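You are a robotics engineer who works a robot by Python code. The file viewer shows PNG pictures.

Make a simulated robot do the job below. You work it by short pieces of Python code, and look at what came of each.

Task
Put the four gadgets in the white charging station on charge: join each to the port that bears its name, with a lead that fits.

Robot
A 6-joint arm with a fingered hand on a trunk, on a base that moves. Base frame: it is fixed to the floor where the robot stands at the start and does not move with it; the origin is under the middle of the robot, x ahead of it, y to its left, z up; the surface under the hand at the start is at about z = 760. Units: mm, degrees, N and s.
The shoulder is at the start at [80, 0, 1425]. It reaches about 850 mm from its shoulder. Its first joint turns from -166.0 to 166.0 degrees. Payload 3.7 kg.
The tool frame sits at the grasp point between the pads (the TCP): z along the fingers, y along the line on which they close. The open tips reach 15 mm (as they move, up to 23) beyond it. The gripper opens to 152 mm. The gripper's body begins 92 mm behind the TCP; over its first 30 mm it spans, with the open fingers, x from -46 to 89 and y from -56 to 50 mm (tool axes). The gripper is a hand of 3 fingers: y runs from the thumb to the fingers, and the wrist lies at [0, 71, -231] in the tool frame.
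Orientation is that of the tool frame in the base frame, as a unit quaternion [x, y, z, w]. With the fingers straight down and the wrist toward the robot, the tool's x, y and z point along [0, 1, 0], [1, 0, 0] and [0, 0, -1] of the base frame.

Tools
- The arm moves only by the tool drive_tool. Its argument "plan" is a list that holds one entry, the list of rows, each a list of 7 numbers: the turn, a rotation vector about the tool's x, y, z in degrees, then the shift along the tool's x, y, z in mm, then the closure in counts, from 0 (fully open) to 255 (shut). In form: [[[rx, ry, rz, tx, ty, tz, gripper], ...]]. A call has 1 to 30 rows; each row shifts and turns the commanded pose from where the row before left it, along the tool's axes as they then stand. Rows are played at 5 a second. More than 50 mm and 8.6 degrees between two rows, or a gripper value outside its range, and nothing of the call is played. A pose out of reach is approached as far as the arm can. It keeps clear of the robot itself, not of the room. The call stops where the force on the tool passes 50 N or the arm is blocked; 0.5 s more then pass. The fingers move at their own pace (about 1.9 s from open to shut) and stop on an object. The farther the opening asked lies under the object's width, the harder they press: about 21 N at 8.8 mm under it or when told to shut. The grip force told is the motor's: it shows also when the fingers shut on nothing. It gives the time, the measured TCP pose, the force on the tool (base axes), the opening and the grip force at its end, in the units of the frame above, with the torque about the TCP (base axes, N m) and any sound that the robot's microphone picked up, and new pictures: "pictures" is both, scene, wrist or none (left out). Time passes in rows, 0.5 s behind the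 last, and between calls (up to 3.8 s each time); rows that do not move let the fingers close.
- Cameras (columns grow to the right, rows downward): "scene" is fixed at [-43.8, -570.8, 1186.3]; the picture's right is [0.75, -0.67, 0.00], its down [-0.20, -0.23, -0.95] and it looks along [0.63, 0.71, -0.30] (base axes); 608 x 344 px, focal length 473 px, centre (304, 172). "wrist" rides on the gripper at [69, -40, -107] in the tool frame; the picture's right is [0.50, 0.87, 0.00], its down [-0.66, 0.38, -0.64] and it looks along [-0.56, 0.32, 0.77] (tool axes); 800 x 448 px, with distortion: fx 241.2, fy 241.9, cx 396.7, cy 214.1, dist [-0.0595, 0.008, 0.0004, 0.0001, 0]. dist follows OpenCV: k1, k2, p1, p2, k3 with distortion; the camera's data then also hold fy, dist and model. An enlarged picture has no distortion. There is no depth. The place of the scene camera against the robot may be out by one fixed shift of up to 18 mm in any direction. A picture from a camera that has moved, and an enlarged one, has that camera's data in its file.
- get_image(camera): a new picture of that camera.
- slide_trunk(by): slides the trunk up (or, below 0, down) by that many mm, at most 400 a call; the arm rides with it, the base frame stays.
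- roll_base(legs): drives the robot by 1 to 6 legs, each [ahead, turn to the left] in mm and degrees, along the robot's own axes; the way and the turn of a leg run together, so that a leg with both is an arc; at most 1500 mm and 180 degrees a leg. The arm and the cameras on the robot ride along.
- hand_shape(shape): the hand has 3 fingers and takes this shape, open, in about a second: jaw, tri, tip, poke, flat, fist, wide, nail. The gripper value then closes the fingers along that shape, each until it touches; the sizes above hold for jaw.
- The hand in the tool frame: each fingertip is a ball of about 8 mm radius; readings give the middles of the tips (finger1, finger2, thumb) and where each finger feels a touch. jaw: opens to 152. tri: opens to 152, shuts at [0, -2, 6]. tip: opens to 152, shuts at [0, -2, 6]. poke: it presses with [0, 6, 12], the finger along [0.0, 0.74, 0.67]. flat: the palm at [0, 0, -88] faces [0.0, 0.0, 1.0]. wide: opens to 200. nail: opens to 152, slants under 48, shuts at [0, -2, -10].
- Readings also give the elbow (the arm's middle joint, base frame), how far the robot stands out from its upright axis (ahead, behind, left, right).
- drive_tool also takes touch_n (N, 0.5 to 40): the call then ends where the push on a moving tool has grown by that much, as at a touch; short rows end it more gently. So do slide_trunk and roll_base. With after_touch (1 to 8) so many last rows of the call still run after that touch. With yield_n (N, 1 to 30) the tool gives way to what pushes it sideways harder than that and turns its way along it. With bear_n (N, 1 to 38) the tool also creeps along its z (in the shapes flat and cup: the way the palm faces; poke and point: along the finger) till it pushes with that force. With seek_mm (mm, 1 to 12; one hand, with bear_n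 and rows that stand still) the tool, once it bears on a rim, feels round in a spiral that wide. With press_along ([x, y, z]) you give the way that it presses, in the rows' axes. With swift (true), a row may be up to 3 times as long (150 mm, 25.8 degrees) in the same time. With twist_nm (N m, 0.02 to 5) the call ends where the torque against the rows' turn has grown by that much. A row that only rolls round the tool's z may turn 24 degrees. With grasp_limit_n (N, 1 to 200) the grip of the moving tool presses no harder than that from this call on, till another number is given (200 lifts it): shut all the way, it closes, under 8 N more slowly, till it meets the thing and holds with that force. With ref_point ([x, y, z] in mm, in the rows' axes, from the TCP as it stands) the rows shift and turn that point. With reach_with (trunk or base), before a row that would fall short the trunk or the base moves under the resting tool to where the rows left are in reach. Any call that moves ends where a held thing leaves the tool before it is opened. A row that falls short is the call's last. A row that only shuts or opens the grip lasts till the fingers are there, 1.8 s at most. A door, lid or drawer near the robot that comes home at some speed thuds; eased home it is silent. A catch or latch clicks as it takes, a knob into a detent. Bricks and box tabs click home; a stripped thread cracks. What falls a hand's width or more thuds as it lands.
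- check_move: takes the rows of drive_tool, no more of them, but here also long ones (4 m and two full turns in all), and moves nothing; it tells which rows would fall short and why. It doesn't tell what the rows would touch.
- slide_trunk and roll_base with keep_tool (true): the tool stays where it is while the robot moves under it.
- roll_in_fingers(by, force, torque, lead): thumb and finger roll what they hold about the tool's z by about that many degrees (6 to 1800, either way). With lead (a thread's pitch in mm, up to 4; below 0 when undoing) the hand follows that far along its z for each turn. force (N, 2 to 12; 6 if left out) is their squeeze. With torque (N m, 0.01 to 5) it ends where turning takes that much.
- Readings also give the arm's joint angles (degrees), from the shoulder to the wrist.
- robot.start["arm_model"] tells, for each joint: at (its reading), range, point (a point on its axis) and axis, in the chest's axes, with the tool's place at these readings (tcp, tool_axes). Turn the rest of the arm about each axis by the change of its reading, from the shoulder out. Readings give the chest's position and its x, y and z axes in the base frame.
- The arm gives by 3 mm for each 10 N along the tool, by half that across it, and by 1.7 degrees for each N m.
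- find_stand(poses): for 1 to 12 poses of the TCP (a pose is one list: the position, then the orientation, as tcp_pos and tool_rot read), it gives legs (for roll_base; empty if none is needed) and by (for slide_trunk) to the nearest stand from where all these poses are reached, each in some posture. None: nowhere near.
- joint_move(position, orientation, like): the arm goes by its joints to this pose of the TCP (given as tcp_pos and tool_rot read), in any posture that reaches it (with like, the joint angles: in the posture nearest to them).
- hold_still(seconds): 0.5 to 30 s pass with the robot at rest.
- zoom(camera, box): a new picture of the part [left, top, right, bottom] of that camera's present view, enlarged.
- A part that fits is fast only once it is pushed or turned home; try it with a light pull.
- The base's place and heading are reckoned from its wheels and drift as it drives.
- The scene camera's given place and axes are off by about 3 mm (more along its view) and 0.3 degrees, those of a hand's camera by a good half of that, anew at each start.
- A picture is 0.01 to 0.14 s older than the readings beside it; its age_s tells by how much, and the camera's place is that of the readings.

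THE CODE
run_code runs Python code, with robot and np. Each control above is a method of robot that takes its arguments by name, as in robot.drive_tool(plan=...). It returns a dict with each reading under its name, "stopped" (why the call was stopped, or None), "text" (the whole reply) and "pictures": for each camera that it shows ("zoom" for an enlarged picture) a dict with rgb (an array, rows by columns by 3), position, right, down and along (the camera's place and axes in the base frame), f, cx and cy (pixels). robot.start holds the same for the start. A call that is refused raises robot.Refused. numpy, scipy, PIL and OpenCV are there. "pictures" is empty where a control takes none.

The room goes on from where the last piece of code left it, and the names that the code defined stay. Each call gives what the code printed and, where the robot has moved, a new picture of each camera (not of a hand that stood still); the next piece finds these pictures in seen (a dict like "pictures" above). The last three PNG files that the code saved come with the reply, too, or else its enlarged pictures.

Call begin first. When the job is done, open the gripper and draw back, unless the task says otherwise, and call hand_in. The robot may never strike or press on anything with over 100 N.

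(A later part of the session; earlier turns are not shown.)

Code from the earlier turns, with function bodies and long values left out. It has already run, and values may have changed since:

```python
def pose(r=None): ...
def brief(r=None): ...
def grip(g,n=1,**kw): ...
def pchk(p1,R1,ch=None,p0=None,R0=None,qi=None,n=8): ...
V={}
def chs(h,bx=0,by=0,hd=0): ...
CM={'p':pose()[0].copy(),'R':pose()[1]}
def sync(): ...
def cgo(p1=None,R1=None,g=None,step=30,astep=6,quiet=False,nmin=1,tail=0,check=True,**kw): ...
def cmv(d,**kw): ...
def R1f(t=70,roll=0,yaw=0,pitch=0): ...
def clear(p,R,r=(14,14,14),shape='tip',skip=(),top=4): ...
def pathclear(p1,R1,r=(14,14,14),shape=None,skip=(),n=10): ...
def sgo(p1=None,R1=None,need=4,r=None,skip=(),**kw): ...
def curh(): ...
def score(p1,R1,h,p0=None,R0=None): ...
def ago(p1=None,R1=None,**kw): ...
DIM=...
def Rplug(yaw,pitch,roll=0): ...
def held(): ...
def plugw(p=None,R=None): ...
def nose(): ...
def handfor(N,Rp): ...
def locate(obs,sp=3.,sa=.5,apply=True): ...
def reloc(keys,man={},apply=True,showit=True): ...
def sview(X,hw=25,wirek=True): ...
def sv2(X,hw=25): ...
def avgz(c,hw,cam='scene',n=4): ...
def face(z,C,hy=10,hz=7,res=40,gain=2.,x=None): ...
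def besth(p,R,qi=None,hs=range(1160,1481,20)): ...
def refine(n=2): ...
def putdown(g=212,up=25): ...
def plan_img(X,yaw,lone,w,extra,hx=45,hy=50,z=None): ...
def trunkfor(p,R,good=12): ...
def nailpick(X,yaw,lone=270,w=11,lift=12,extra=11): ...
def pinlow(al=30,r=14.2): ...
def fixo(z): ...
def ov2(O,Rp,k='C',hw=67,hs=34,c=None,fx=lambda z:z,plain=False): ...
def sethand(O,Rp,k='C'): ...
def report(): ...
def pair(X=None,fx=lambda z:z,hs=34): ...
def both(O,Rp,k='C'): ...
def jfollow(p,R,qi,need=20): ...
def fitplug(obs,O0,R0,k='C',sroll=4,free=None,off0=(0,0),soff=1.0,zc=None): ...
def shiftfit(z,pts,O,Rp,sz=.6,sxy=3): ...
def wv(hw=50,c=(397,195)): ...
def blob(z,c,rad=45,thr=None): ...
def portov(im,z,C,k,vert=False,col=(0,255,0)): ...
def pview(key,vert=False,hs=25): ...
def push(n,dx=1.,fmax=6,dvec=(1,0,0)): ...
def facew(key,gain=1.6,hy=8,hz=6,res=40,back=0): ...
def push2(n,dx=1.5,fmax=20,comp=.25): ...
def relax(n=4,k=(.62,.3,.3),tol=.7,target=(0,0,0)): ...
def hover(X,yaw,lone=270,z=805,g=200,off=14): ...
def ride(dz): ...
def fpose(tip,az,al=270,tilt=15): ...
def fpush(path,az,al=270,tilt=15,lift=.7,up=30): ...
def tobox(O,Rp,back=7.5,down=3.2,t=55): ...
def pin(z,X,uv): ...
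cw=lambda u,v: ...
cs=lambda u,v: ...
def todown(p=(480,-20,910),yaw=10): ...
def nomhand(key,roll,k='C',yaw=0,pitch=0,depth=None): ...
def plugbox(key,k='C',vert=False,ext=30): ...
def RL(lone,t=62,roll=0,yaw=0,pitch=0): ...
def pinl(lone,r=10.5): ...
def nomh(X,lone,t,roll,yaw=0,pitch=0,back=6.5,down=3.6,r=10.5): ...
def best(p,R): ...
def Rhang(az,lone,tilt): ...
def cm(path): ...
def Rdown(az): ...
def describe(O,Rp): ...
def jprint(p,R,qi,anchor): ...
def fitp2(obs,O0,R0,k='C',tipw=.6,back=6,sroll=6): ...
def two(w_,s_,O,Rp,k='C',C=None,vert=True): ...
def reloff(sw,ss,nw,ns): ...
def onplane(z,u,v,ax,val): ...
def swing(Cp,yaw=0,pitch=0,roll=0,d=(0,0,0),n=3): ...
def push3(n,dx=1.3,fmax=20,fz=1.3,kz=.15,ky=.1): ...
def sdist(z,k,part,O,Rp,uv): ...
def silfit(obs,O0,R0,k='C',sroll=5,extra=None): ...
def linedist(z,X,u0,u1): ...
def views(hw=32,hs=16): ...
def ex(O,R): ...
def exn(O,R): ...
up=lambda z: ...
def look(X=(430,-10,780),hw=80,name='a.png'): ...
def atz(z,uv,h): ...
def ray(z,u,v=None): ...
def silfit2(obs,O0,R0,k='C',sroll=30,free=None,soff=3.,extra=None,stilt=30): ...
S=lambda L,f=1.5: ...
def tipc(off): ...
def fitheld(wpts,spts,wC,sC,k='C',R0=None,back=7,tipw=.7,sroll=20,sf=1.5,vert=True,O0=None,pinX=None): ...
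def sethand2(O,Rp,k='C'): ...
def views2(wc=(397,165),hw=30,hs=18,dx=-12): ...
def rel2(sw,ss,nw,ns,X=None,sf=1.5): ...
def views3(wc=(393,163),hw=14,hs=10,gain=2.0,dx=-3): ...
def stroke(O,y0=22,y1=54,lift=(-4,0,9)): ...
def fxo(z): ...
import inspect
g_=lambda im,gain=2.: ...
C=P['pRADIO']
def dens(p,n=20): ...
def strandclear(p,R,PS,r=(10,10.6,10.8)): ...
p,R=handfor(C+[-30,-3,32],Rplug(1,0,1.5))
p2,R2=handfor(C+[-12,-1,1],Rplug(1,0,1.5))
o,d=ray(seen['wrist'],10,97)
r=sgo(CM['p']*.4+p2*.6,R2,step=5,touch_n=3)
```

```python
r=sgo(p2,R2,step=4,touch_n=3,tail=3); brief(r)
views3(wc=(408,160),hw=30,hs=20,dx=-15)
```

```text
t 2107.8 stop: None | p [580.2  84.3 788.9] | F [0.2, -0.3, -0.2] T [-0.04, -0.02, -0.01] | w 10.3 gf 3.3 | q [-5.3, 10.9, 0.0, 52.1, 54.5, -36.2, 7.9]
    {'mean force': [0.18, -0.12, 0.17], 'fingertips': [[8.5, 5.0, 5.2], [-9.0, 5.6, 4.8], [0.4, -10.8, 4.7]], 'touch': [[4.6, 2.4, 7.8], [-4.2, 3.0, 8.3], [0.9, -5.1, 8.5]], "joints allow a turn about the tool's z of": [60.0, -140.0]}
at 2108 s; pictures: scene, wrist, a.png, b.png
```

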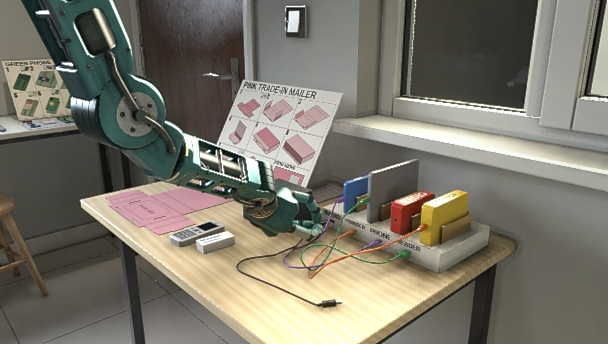

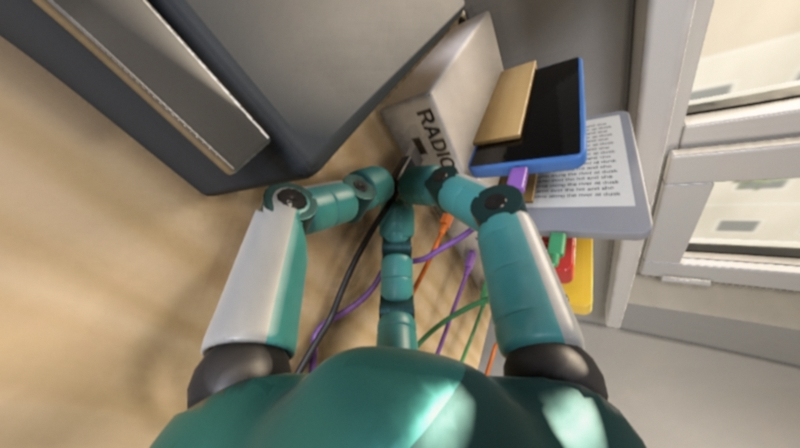

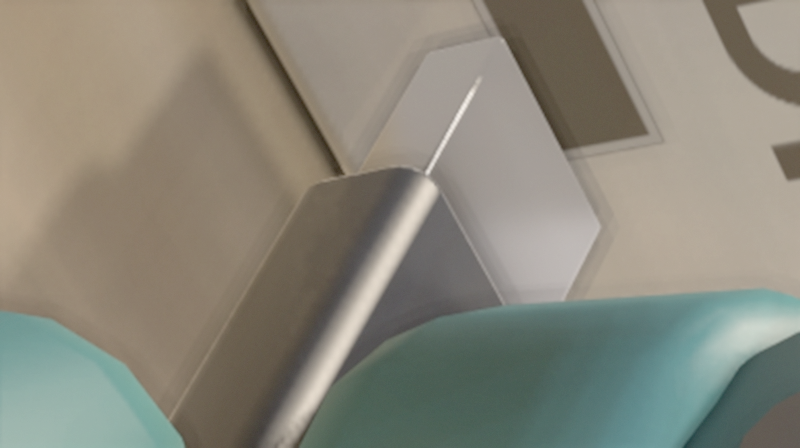

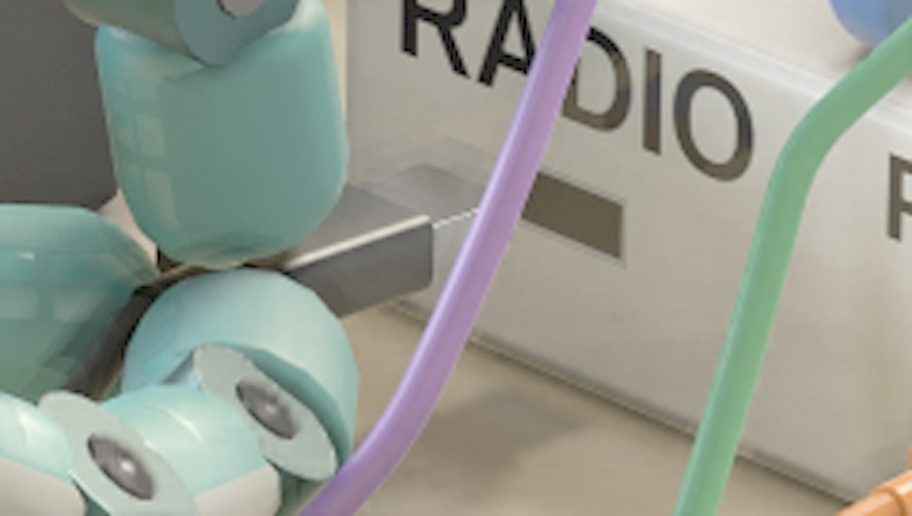

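```python
O0,R0=plugw()
def fitA(wp,sp,wC,sC,X,k='A',sf=1.5,sroll=6,stilt=6,vert=False):
    w_=pin(V['w'],X,wC); s_=pin(V['os'],X,(sC[0]/sf,sC[1]/sf))
    off=np.array(w_['position'])-np.array(V['w']['position'])
    obs=[(w_,pt,uv) for pt,L in wp for uv in L]+[(s_,pt,(uv[0]/sf,uv[1]/sf)) for pt,L in sp for uv in L]
    O0,R0=plugw(); O,Rp=silfit2(obs,O0+off,R0,k,sroll=sroll,stilt=stilt)
    e=Rp.as_euler('ZYX',degrees=True); D=DIM[k]; N=O+Rp.apply([D['L']+D['ml'],0,0])
    print('yaw %.1f pitch %.1f roll %.1f'%(e[0],-e[1],e[2]),'nose-C',(N-C).round(2),'tips in plug',Rp.inv().apply(tipc(off)-O).round(1),'off',off.round(2),'dO',(O-O0-off).round(2))
    two(w_,s_,O,Rp,k,C,vert=vert); V['off']=off; return O,Rp
O,Rp=fitA([(0,[(170,417),(240,302),(310,187),(345,176),(405,167),(435,182),(505,302)]),(1,[(360,172),(430,52),(503,37),(550,130),(601,228),(565,298)])],[(0,[(352,185),(429,216),(432,250),(431,284),(342,316)]),(1,[(420,163),(365,183),(483,187)])],(648,135),(620,205),C+[0,-6.5,2.8])
```

```text
pin [ 2.25 -3.31]
pin [-0.02  0.22]
res [-0.07 -0.18  0.03  0.16  0.04 -0.    0.01 -0.23  0.02  0.2   0.1   0.06 -0.14 -0.4  -0.06 -0.09  0.04 -0.14  0.06 -0.2  -0.11] off [0. 0.]
O [589.2  84.9 786.9] axis [ 1.    0.   -0.05] wide az 90.0
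yaw 0.0 pitch -2.8 roll -0.1 nose-C [-11.78   1.86   3.82] tips in plug [-2.2 -1.1  0.4] off [3.44 1.09 1.74] dO [-3.18  2.35  2.72]
at 2108 s; pictures: a.png
```

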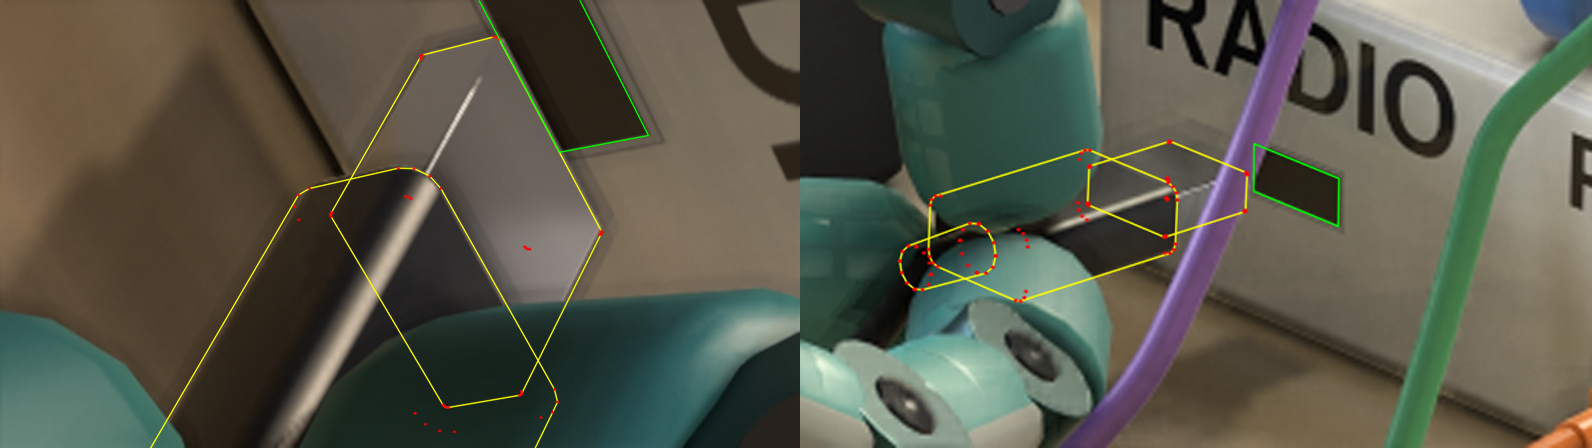

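```python
p_cmd0=CM['p'].copy()
sethand2(O,Rp,'A'); print(CM['p'],pose()[0])
for pit in (-2.8,-1.5,0):
    p,R=handfor(C+[-3,0,0],Rplug(0,pit,0)); print(pit,p.round(1),clear(p,R,(10,10.6,10.8),top=5))
print(clear(CM['p'],CM['R'],(10,10.6,10.8),top=5))
look((545,70,775),50)
```

```text
[582.78  83.86 789.76] [580.2  84.3 788.9]
-2.8 [591.6  82.  786. ] [(6.2, 'box', 'th2'), (6.3, 'label', 'cam'), (6.5, 'table', 'th1'), (8.2, 'table', 'f21'), (8.2, 'table', 'th0')]
-1.5 [591.5  82.  785. ] [(3.8, 'label', 'cam'), (5.1, 'table', 'th1'), (6.2, 'box', 'th2'), (6.9, 'table', 'f21'), (7.0, 'table', 'th0')]
0 [591.4  82.  784. ] [(1.0, 'label', 'cam'), (3.6, 'table', 'th1'), (5.3, 'table', 'f21'), (5.7, 'table', 'th0'), (6.2, 'box', 'th2')]
[(4.4, 'box', 'th2'), (9.0, 'label', 'cam'), (10.0, 'box', 'th1'), (10.2, 'table', 'th1'), (11.9, 'table', 'th0')]
at 2108 s; pictures: a.png
```

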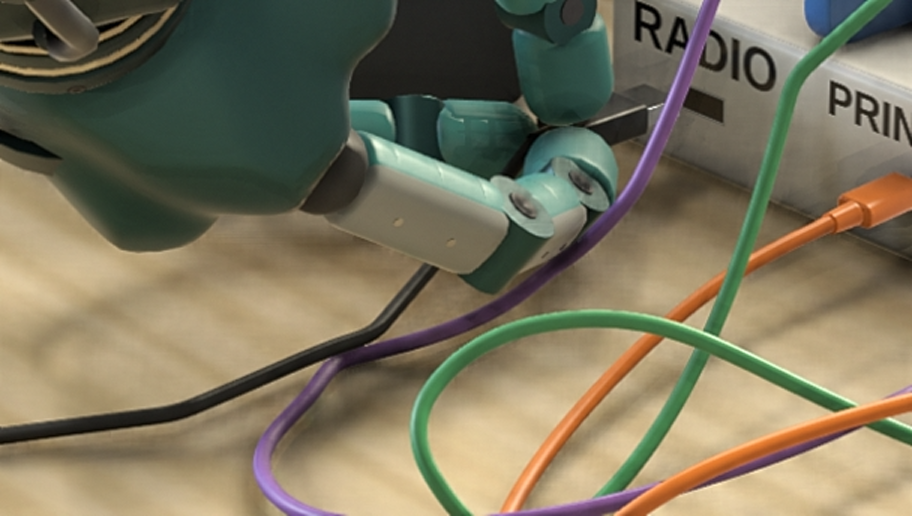

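```python
p,R=handfor(C+[-3,0,0],Rplug(0,-2,0))
r=cgo(p,R,step=2,astep=1,touch_n=2.5,tail=3,quiet=True); brief(r)
views3(wc=(412,158),hw=24,hs=14,dx=-8)
```

```text
t 2109.6 stop: None | p [589.9  83.4 783.6] | F [-0.5, -0.2, 0.5] T [-0.01, 0.0, 0.01] | w 10.3 gf 3.1 | q [-5.0, 14.0, 0.0, 45.7, 59.3, -34.1, 2.5]
    {'mean force': [0.38, 0.03, -0.23], 'fingertips': [[8.5, 5.0, 5.2], [-9.0, 5.6, 4.8], [0.4, -10.8, 4.7]], 'touch': [[4.0, 1.8, 8.5], [-3.5, 2.3, 7.9], [1.0, -6.2, 7.7]], "joints allow a turn about the tool's z of": [40.0, -120.0]}
at 2110 s; pictures: scene, wrist, a.png, b.png
```

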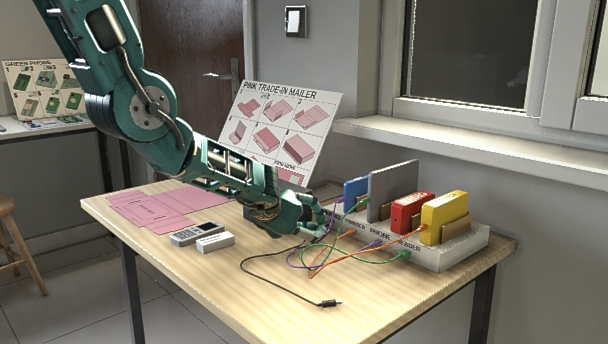

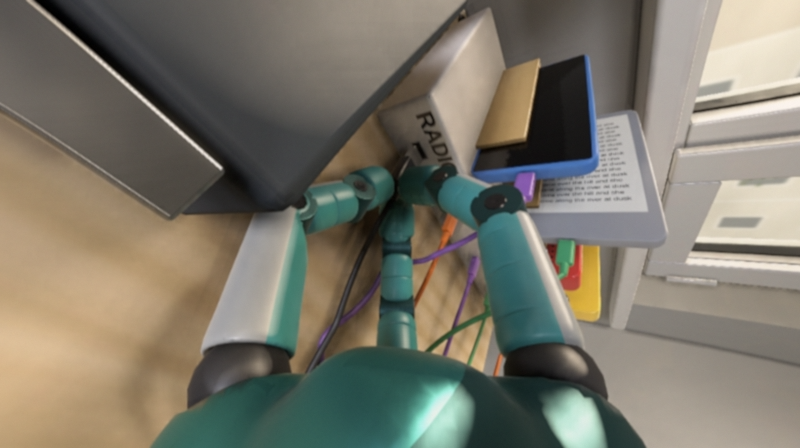

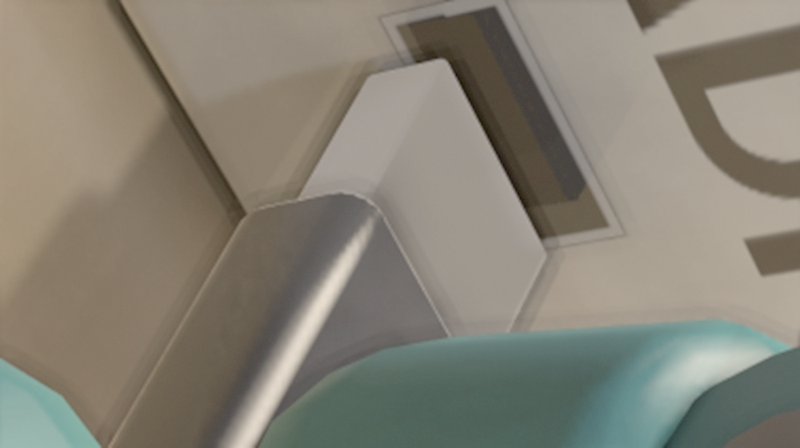

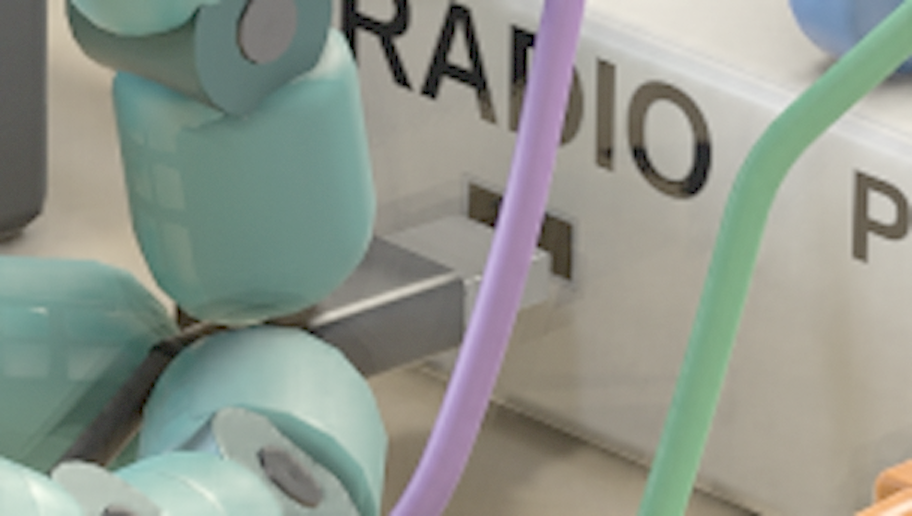

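```python
d1=rel2((610,227),(572,222),(546,251),(550,254),X=C+[0,-6.5,2.8])
d2=rel2((497,6),(468,182),(445,59),(452,215),X=C+[0,6.5,2.8])
print(d1-[0,.5,-.55],d2-[0,-.5,-.55])
```

```text
pin [-1.    0.08]
pin [-0.11  0.38]
nose - socket [-2.02  0.63 -2.63] [0.09 0.09]
pin [-1.08  0.04]
pin [-0.01  0.19]
nose - socket [-2.55 -0.63 -2.21] [0.08 0.08]
[-2.02  0.13 -2.08] [-2.55 -0.13 -1.66]
at 2110 s; pictures: none, as the robot has not moved
```

```python
r=cmv([0.5,0,1.9],tail=3,quiet=True); brief(r)
views3(wc=(414,156),hw=20,hs=12,dx=-6)
```

```text
t 2110.5 stop: None | p [589.8  82.6 785.5] | F [0.0, 0.2, 1.3] T [-0.01, 0.04, 0.0] | w 10.3 gf 3.3 | q [-5.0, 13.5, 0.0, 47.0, 58.2, -34.6, 3.9]
    {'mean force': [0.1, -0.05, 0.06], 'fingertips': [[8.5, 5.0, 5.2], [-9.0, 5.6, 4.8], [0.4, -10.8, 4.7]], 'touch': [[4.5, 2.8, 8.9], [-3.6, 2.9, 8.7], [0.6, -6.4, 8.4]], "joints allow a turn about the tool's z of": [40.0, -120.0]}
at 2111 s; pictures: scene, wrist, a.png, b.png
```

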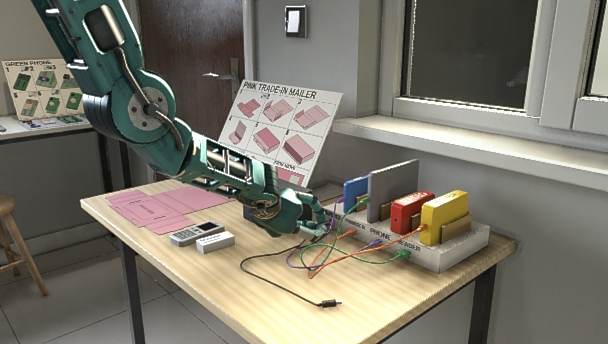

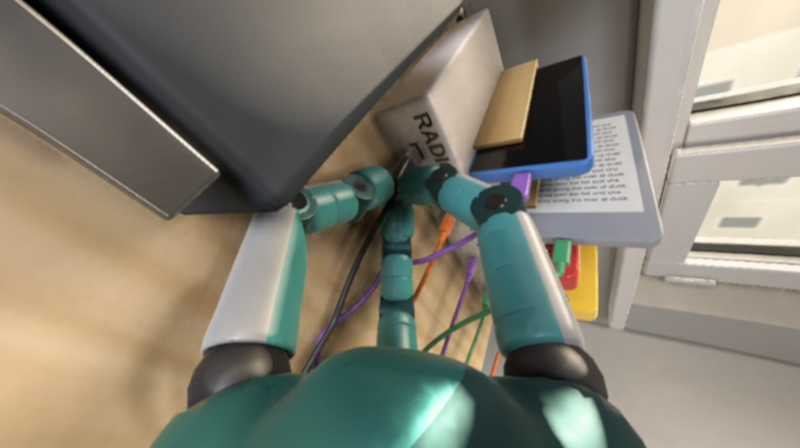

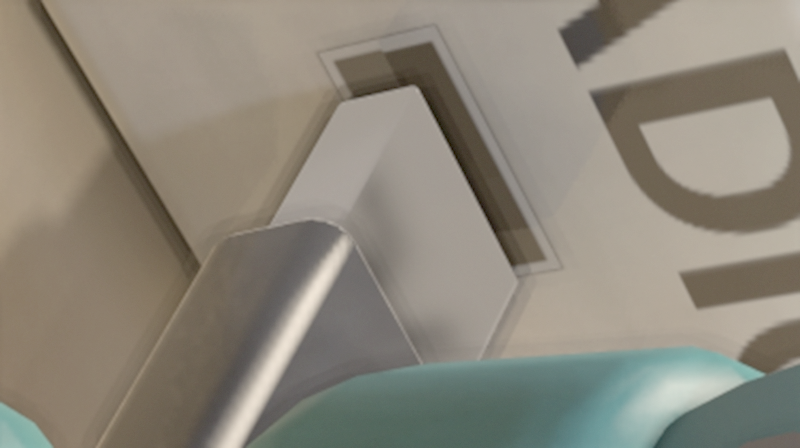

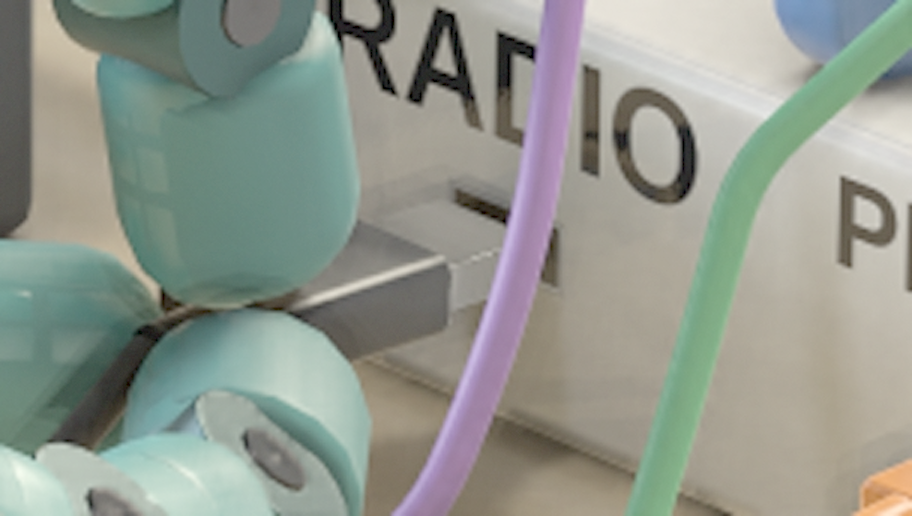

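```python
d2=rel2((433,41),(456,187),(416,86),(443,199),X=C+[0,6.5,2.8]); print(d2-[0,-.5,-.55])
```

```text
pin [-1.15  0.35]
pin [-0.23  0.28]
nose - socket [-2.36 -0.73 -0.29] [0.02 0.02]
[-2.36 -0.23  0.26]
at 2111 s; pictures: none, as the robot has not moved
```

```python
cmv([0,.2,-.15],tail=1,quiet=True)
push(8,1,2.5)
views3(wc=(414,156),hw=20,hs=12,dx=-6)
```

```text
0 p [590.7, 82.5, 786.2] F [-0.18 -0.41  0.01] w 10.3 gf 3.2  {}
1 p [592.7, 81.7, 785.2] F [-0.11  0.14  0.57] w 10.3 gf 2.9  {}
2 p [592.6, 82.3, 785.2] F [0.05 0.16 0.36] w 10.3 gf 3.2  {}
3 p [593.6, 83.6, 783.4] F [-0.71  0.22  0.14] w 10.3 gf 3.3  {}
4 p [593.6, 83.6, 783.5] F [-1.08 -0.63  0.22] w 10.3 gf 3.0  {}
5 p [594.5, 83.6, 784.8] F [-2.41  0.15 -0.11] w 10.4 gf 2.6  {}
6 p [595.6, 81.4, 784.7] F [-3.56 -0.01  0.27] w 10.4 gf 3.2  {}
at 2117 s; pictures: scene, wrist, a.png, b.png
```

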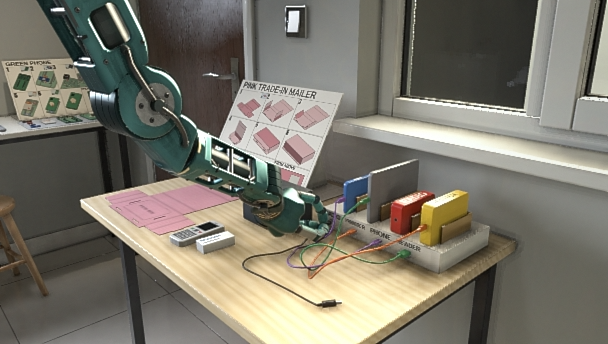

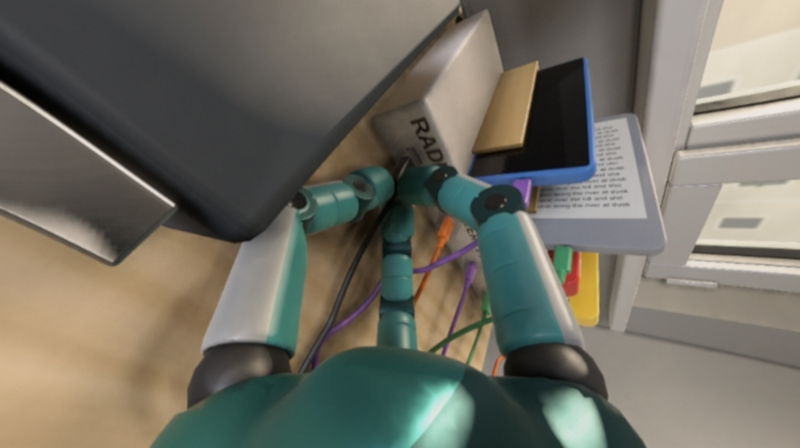

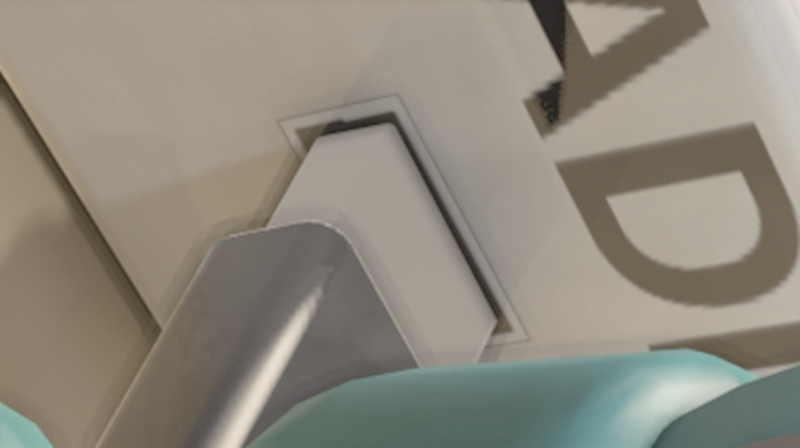

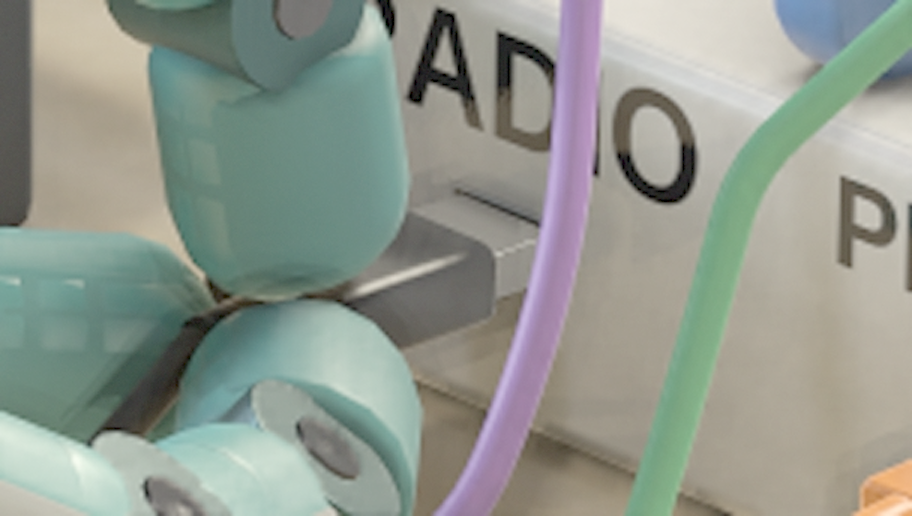

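```python
push(3,1,5.5)
r=grip(255,3,grasp_limit_n=7); brief(r)
views3(wc=(410,165),hw=30,hs=14,dx=-10)
```

```text
0 p [595.6, 81.4, 784.7] F [-3.1  -0.18  0.29] w 10.4 gf 2.9  {}
1 p [596.8, 82.9, 782.9] F [-3.99 -0.1  -0.04] w 11.0 gf 3.0  {}
2 p [597.2, 83.1, 783.2] F [-4.46 -0.12  0.  ] w 11.1 gf 2.8  {}
t 2120.8 stop: None | p [597.5  83.4 783.9] | F [-3.2, -0.1, 0.3] T [-0.02, 0.0, -0.02] | w 9.2 gf 7.3 | q [-4.8, 15.7, 0.0, 43.3, 60.0, -34.0, 1.7]
    {'mean force': [-4.58, -0.33, 0.3], 'fingertips': [[8.0, 4.9, 4.7], [-8.4, 5.0, 4.2], [0.4, -10.8, 4.7]], 'touch': [[3.8, 1.5, 8.9], [-4.5, 3.8, 8.8], [0.2, -5.8, 8.9]], "joints allow a turn about the tool's z of": [30.0, -120.0]}
at 2121 s; pictures: scene, wrist, a.png, b.png
```

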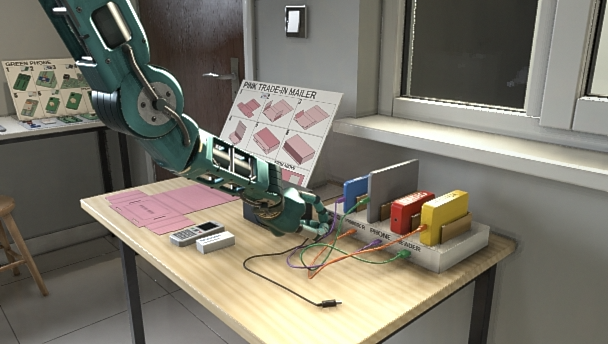

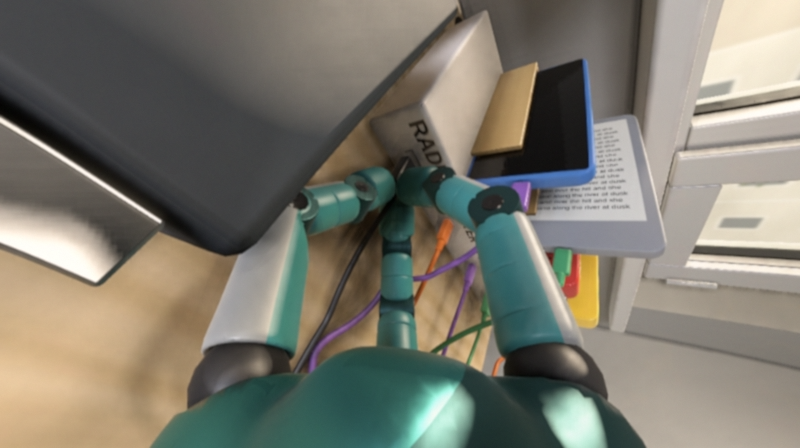

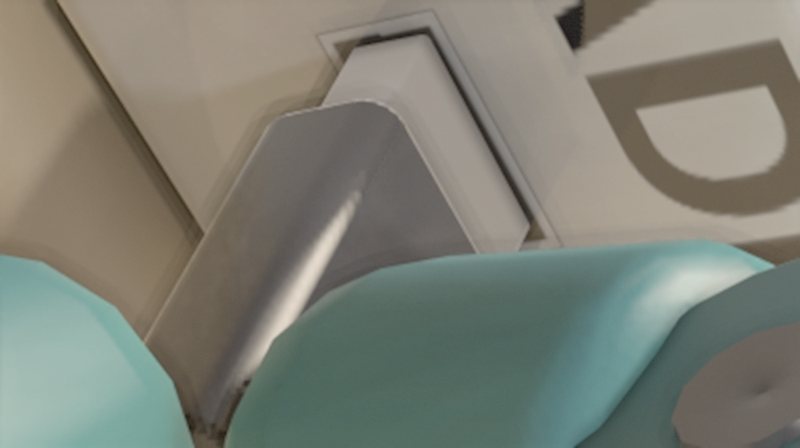

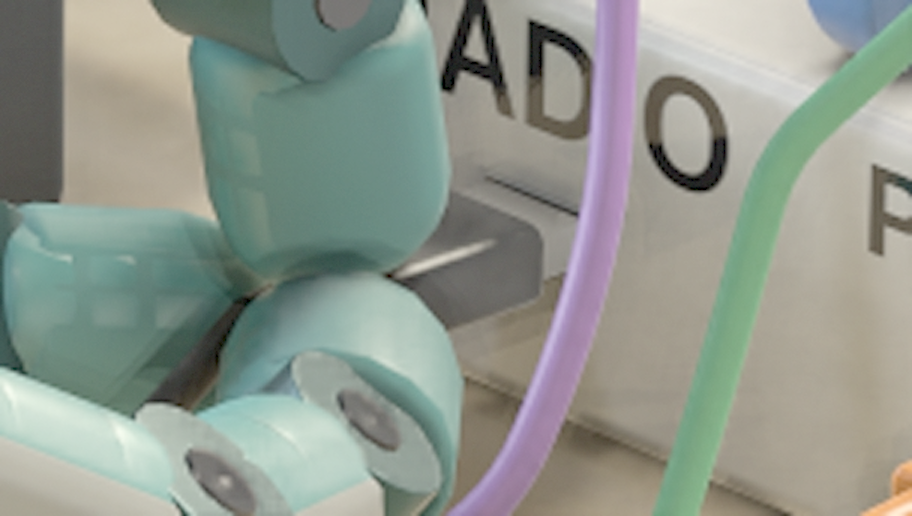

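```python
r=grip(255,3,grasp_limit_n=12); print(r['mean force'],r['grip_width'])
r=push3(7,1.3,fmax=14,kz=0,ky=0)
views3(wc=(410,165),hw=30,hs=14,dx=-10)
```

```text
[-3.6, -0.55, 0.66] 7.9
0 p [597.2, 82.0, 785.6] F [-6.06 -0.32  1.2 ] w 7.7 gf 11.9  
1 p [599.3, 82.8, 785.0] F [-7.64 -0.48  2.49] w 7.6 gf 11.3  
2 p [599.3, 82.9, 785.0] F [-8.37 -0.93  2.6 ] w 7.6 gf 12.0  
3 p [598.1, 82.3, 783.4] F [-10.29  -0.82   3.14] w 7.7 gf 12.0  
4 p [598.6, 82.4, 783.1] F [-12.36  -1.52   3.97] w 7.7 gf 12.5  
5 p [599.6, 82.9, 782.4] F [-13.66  -1.53   4.97] w 7.6 gf 12.4  
6 p [599.8, 82.7, 782.6] F [-13.39  -0.52   3.94] w 7.7 gf 12.4
at 2128 s; pictures: scene, wrist, a.png, b.png
```

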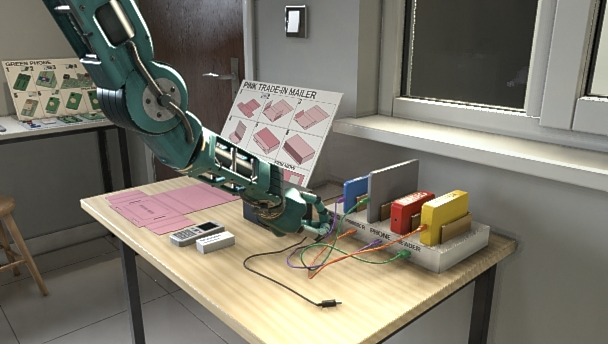

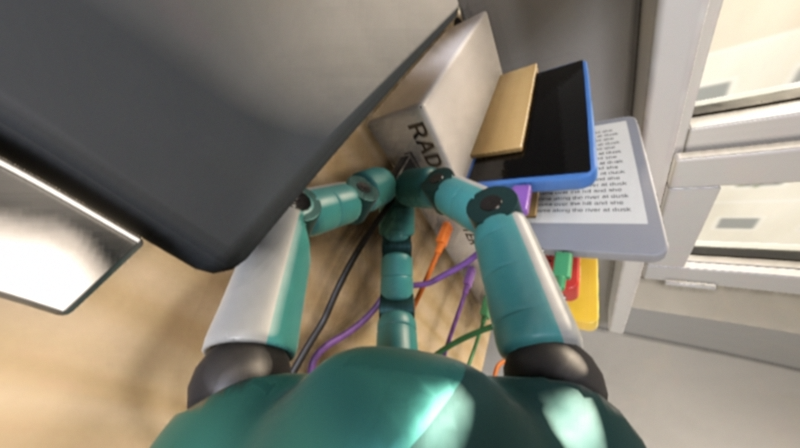

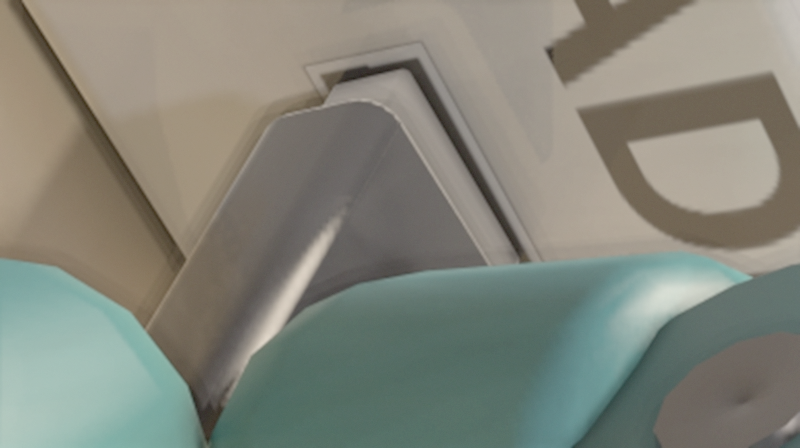

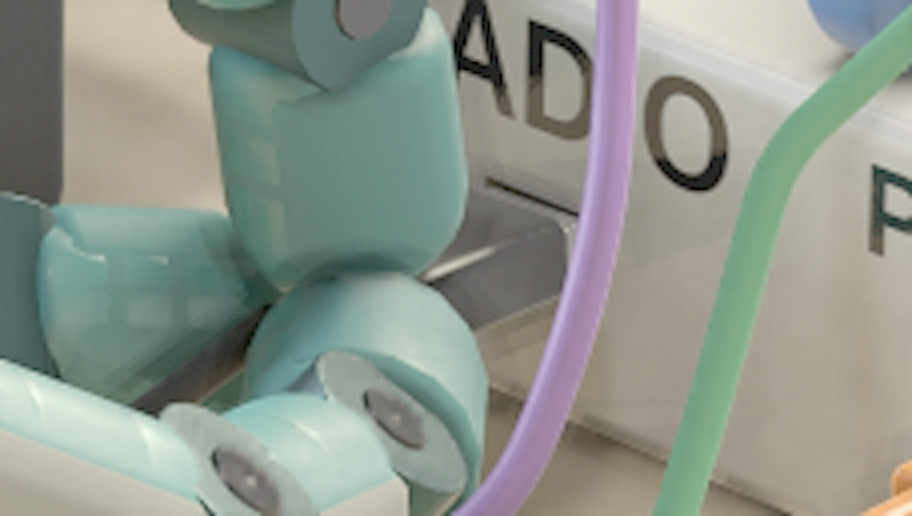

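```python
r=cmv([0,0,.8],tail=3,quiet=True); print(r['mean force'],r['tcp_pos'],r.get('heard',''))
r=push3(5,1.2,fmax=19,fz=2,kz=.25,ky=0)
views3(wc=(410,165),hw=30,hs=14,dx=-10)
```

```text
[-13.57, -0.79, 2.45] [600.3, 82.5, 784.1] 
0 p [603.6, 81.6, 785.2] F [-10.86  -1.13   1.75] w 7.7 gf 11.7  snap
at 2130 s; pictures: scene, wrist, a.png, b.png
```

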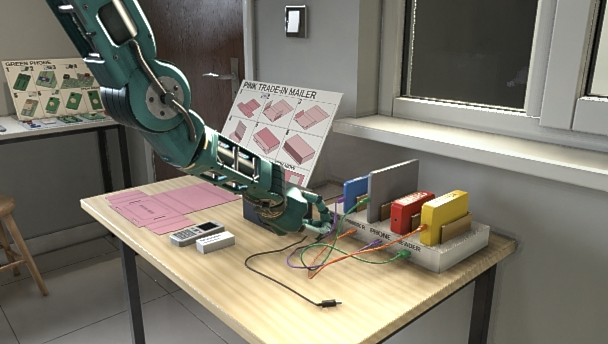

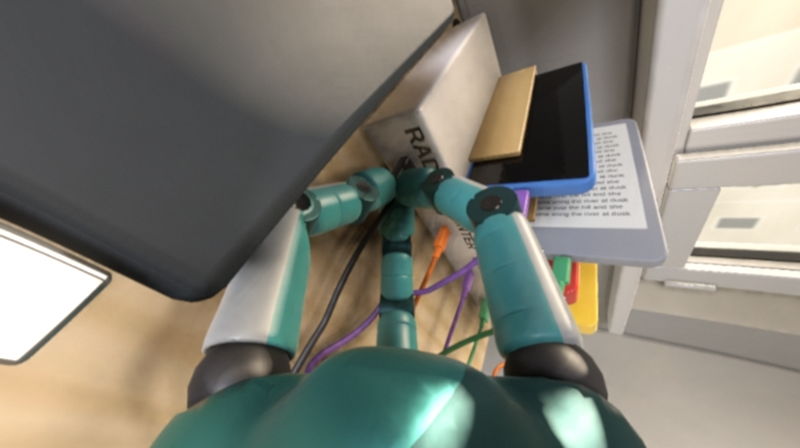

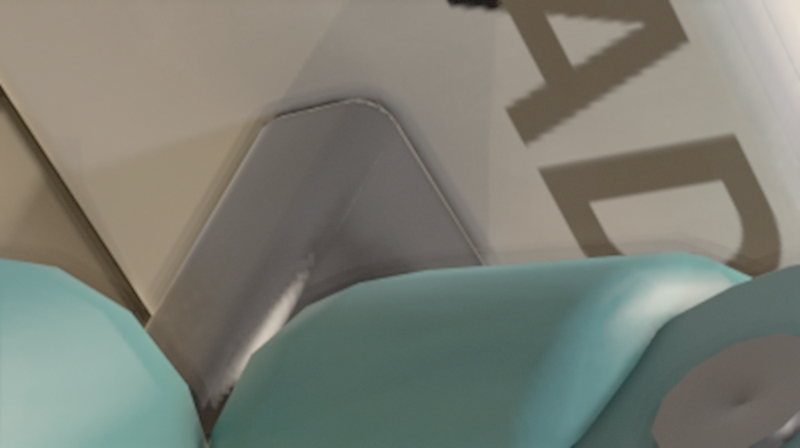

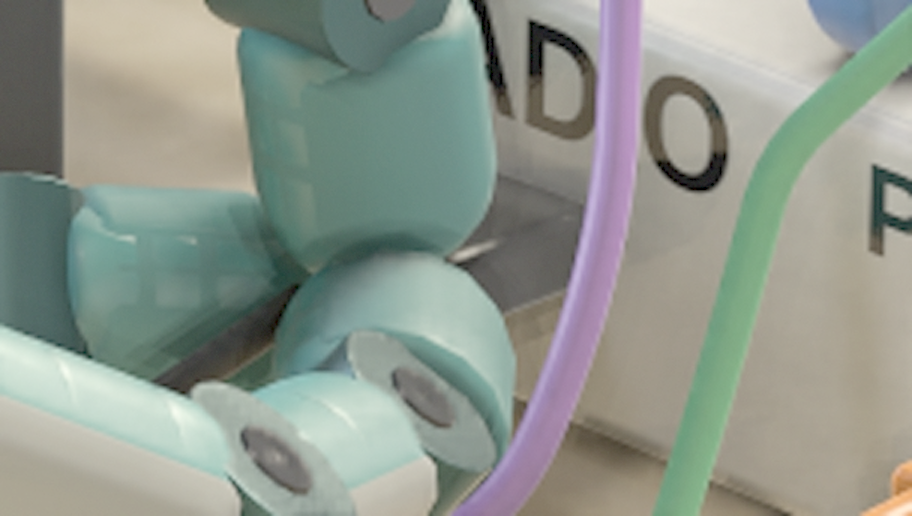

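```python
relax(4,k=(.5,.2,.2))
r=grip(232,3,grasp_limit_n=200); brief(r); sync()
print(clear(CM['p']+[2,0,1],CM['R'],(14,14,14)))
r=cgo(CM['p']+[-4,-1,8],step=2,touch_n=3,tail=2,quiet=True); brief(r)
look((590,70,790),45)
```

```text
F [-1.66, 0.71, -0.25]  
  F [-0.16, 0.02, 0.35]  
t 2133.1 stop: None | p [603.4  83.3 785.7] | F [-0.2, 1.0, -0.4] T [-0.01, 0.0, -0.03] | w 14.3 gf 0.0 | q [-4.9, 17.1, 0.0, 41.2, 61.2, -33.2, -0.1]
    {'mean force': [0.06, 0.24, 0.32], 'fingertips': [[12.8, 7.6, 5.3], [-12.8, 8.1, 6.6], [-1.1, -15.2, 6.1]], "joints allow a turn about the tool's z of": [30.0, -110.0]}
[(3.3, 'box', 'th2'), (5.1, 'label', 'cam'), (5.9, 'table', 'th1'), (7.5, 'table', 'th0')]
t 2134.7 stop: None | p [600.8  81.9 794.5] | F [0.6, -0.1, 0.0] T [-0.02, 0.05, -0.01] | w 15.4 gf 0.0 | q [-4.8, 14.3, 0.0, 47.9, 56.3, -35.3, 5.9]
    {'mean force': [0.17, -0.02, -0.49], 'fingertips': [[13.4, 8.0, 6.3], [-13.1, 7.9, 6.3], [-1.1, -15.2, 6.1]], "joints allow a turn about the tool's z of": [50.0, -130.0]}
at 2135 s; pictures: scene, wrist, a.png
```

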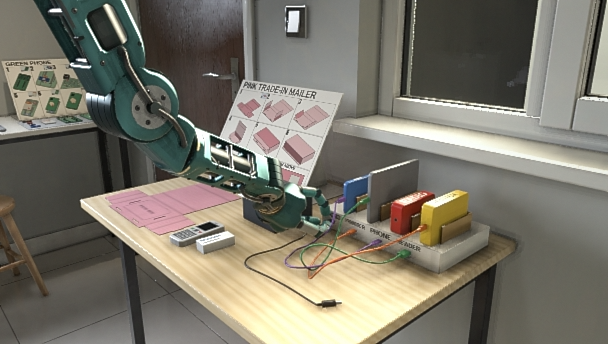

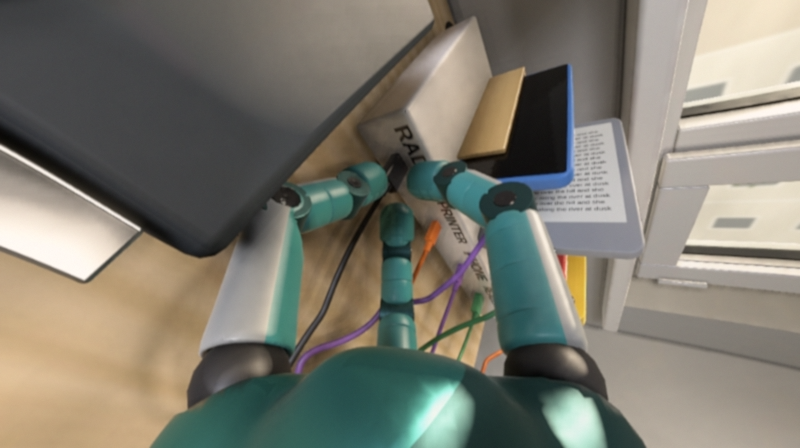

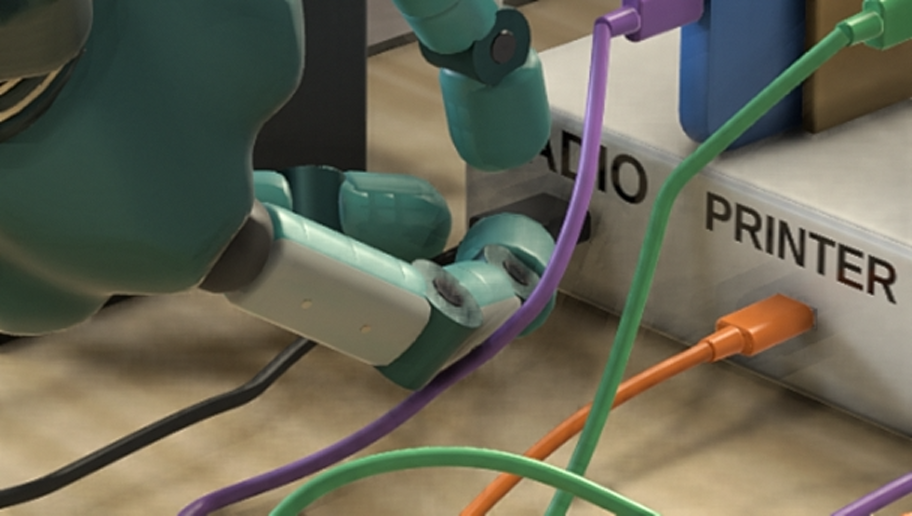

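```python
r=cgo(CM['p']+[-18,0,16],step=4,touch_n=3,quiet=True); brief(r)
if not r['stopped']:
    r=sgo(CM['p']+[-30,-4,25],step=8,need=3); brief(r)
    r=ago([510,50,885],R1f(50,0,0),step=15); brief(r)
look((480,0,790),110)
```

```text
t 2136.5 stop: None | p [581.4  81.8 809. ] | F [0.3, -0.1, 0.4] T [-0.03, 0.0, -0.02] | w 15.4 gf 0.1 | q [-4.9, 8.3, 0.0, 60.7, 49.1, -39.4, 14.9]
    {'fingertips': [[13.4, 8.0, 6.3], [-13.1, 7.9, 6.3], [-1.1, -15.2, 6.1]], "joints allow a turn about the tool's z of": [80.0, -170.0]}
t 2137.9 stop: None | p [550.9  76.8 834.2] | F [1.0, -0.7, -0.4] T [-0.03, 0.02, 0.01] | w 15.4 gf 0.0 | q [-4.6, 0.6, 0.0, 76.2, 43.0, -45.1, 23.0]
    {'fingertips': [[13.4, 8.0, 6.3], [-13.1, 7.9, 6.3], [-1.1, -15.2, 6.1]], "joints allow a turn about the tool's z of": [80.0, -240.0]}
t 2139.4 stop: None | p [509.9  49.7 885.7] | F [-0.4, 0.2, 1.2] T [0.03, 0.01, -0.01] | w 15.4 gf 0.0 | q [2.6, -3.7, 0.0, 99.5, 36.9, -73.8, 38.4]
    {'fingertips': [[13.4, 8.0, 6.3], [-13.1, 7.9, 6.3], [-1.1, -15.2, 6.1]], "joints allow a turn about the tool's z of": [90.0, -240.0]}
at 2139 s; pictures: scene, wrist, a.png
```

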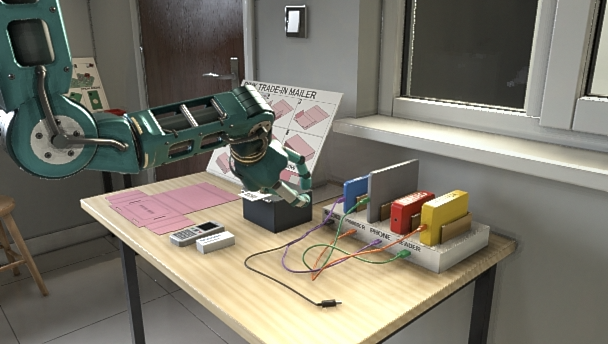

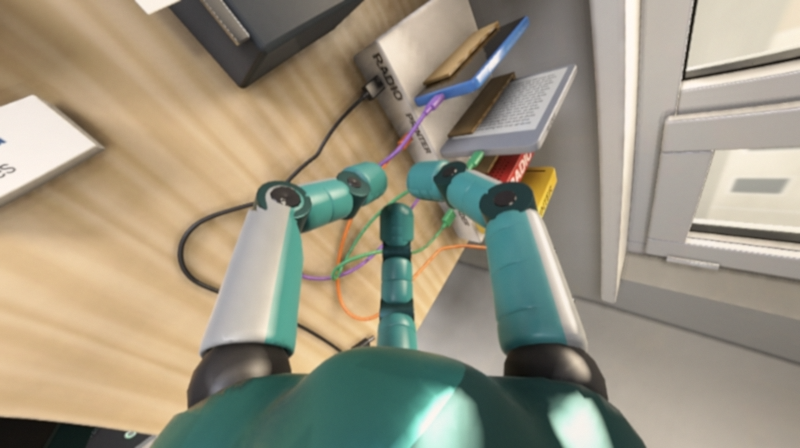

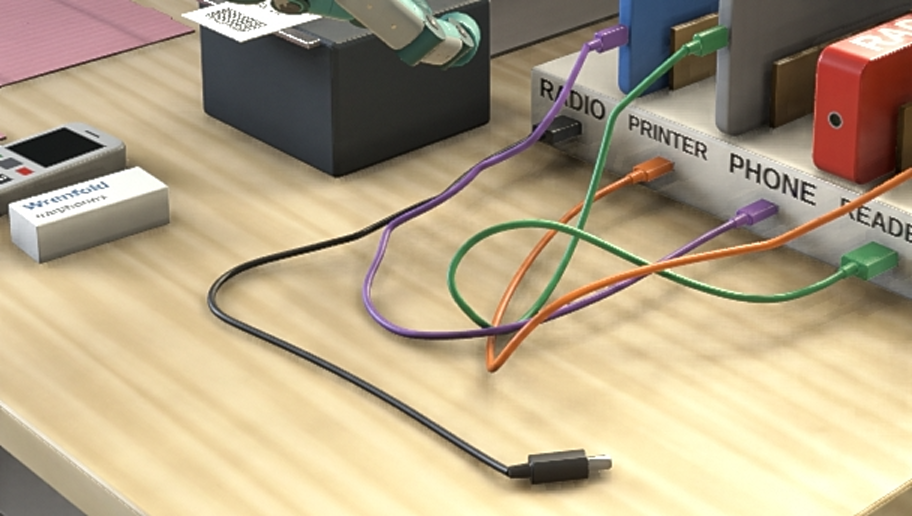

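```python
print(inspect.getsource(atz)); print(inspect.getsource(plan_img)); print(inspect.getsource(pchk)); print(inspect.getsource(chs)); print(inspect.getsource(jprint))
L=[(440,200),(385,232),(300,250),(235,270),(212,300),(225,320),(300,355),(400,405),(505,470)]
LP=np.array([[604,83,781]]+[atz(fxo(V['os']),u/1.5,v/1.5,762) for u,v in L]); print(LP.round(), np.linalg.norm(np.diff(LP,axis=0),axis=1).sum())
print([atz(V['os'],u/1.5,v/1.5,765).round(1) for u,v in [(529,468),(587,464),(611,462)]])
print([ (j['range']) for j in robot.start['arm_model']['joints']] if 'joints' in robot.start['arm_model'] else robot.start['arm_model'])
```

```text
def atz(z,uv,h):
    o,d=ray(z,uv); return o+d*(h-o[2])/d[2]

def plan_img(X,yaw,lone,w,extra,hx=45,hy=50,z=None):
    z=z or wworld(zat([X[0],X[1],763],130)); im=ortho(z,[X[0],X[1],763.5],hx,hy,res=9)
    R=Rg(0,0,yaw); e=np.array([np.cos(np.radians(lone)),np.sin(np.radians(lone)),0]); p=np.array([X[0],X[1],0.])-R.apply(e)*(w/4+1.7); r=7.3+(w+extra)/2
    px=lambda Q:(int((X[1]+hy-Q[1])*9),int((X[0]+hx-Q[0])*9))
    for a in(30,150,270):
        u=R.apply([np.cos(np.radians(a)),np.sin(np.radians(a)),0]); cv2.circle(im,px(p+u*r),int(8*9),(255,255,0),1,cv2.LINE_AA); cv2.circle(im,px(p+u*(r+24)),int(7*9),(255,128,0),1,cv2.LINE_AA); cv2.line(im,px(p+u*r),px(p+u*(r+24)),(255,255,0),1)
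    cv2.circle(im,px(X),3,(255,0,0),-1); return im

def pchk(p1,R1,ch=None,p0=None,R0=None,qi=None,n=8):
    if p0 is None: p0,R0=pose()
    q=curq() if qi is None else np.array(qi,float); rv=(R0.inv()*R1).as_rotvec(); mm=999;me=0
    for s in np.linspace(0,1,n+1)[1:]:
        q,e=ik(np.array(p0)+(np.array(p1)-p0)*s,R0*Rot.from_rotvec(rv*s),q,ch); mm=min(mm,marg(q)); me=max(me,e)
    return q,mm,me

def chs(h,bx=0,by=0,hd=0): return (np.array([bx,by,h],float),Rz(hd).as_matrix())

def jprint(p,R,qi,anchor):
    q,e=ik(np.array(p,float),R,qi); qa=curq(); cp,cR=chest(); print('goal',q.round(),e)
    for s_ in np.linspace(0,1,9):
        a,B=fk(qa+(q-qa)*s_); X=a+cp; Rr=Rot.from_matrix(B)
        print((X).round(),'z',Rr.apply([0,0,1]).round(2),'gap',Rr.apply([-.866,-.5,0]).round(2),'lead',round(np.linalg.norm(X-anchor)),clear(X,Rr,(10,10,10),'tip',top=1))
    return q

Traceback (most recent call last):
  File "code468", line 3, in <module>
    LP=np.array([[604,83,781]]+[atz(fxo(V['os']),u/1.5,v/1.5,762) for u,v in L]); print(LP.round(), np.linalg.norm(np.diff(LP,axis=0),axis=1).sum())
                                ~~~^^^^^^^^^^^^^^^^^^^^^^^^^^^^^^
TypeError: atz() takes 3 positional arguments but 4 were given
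at 2139 s; pictures: none, as the robot has not moved
```

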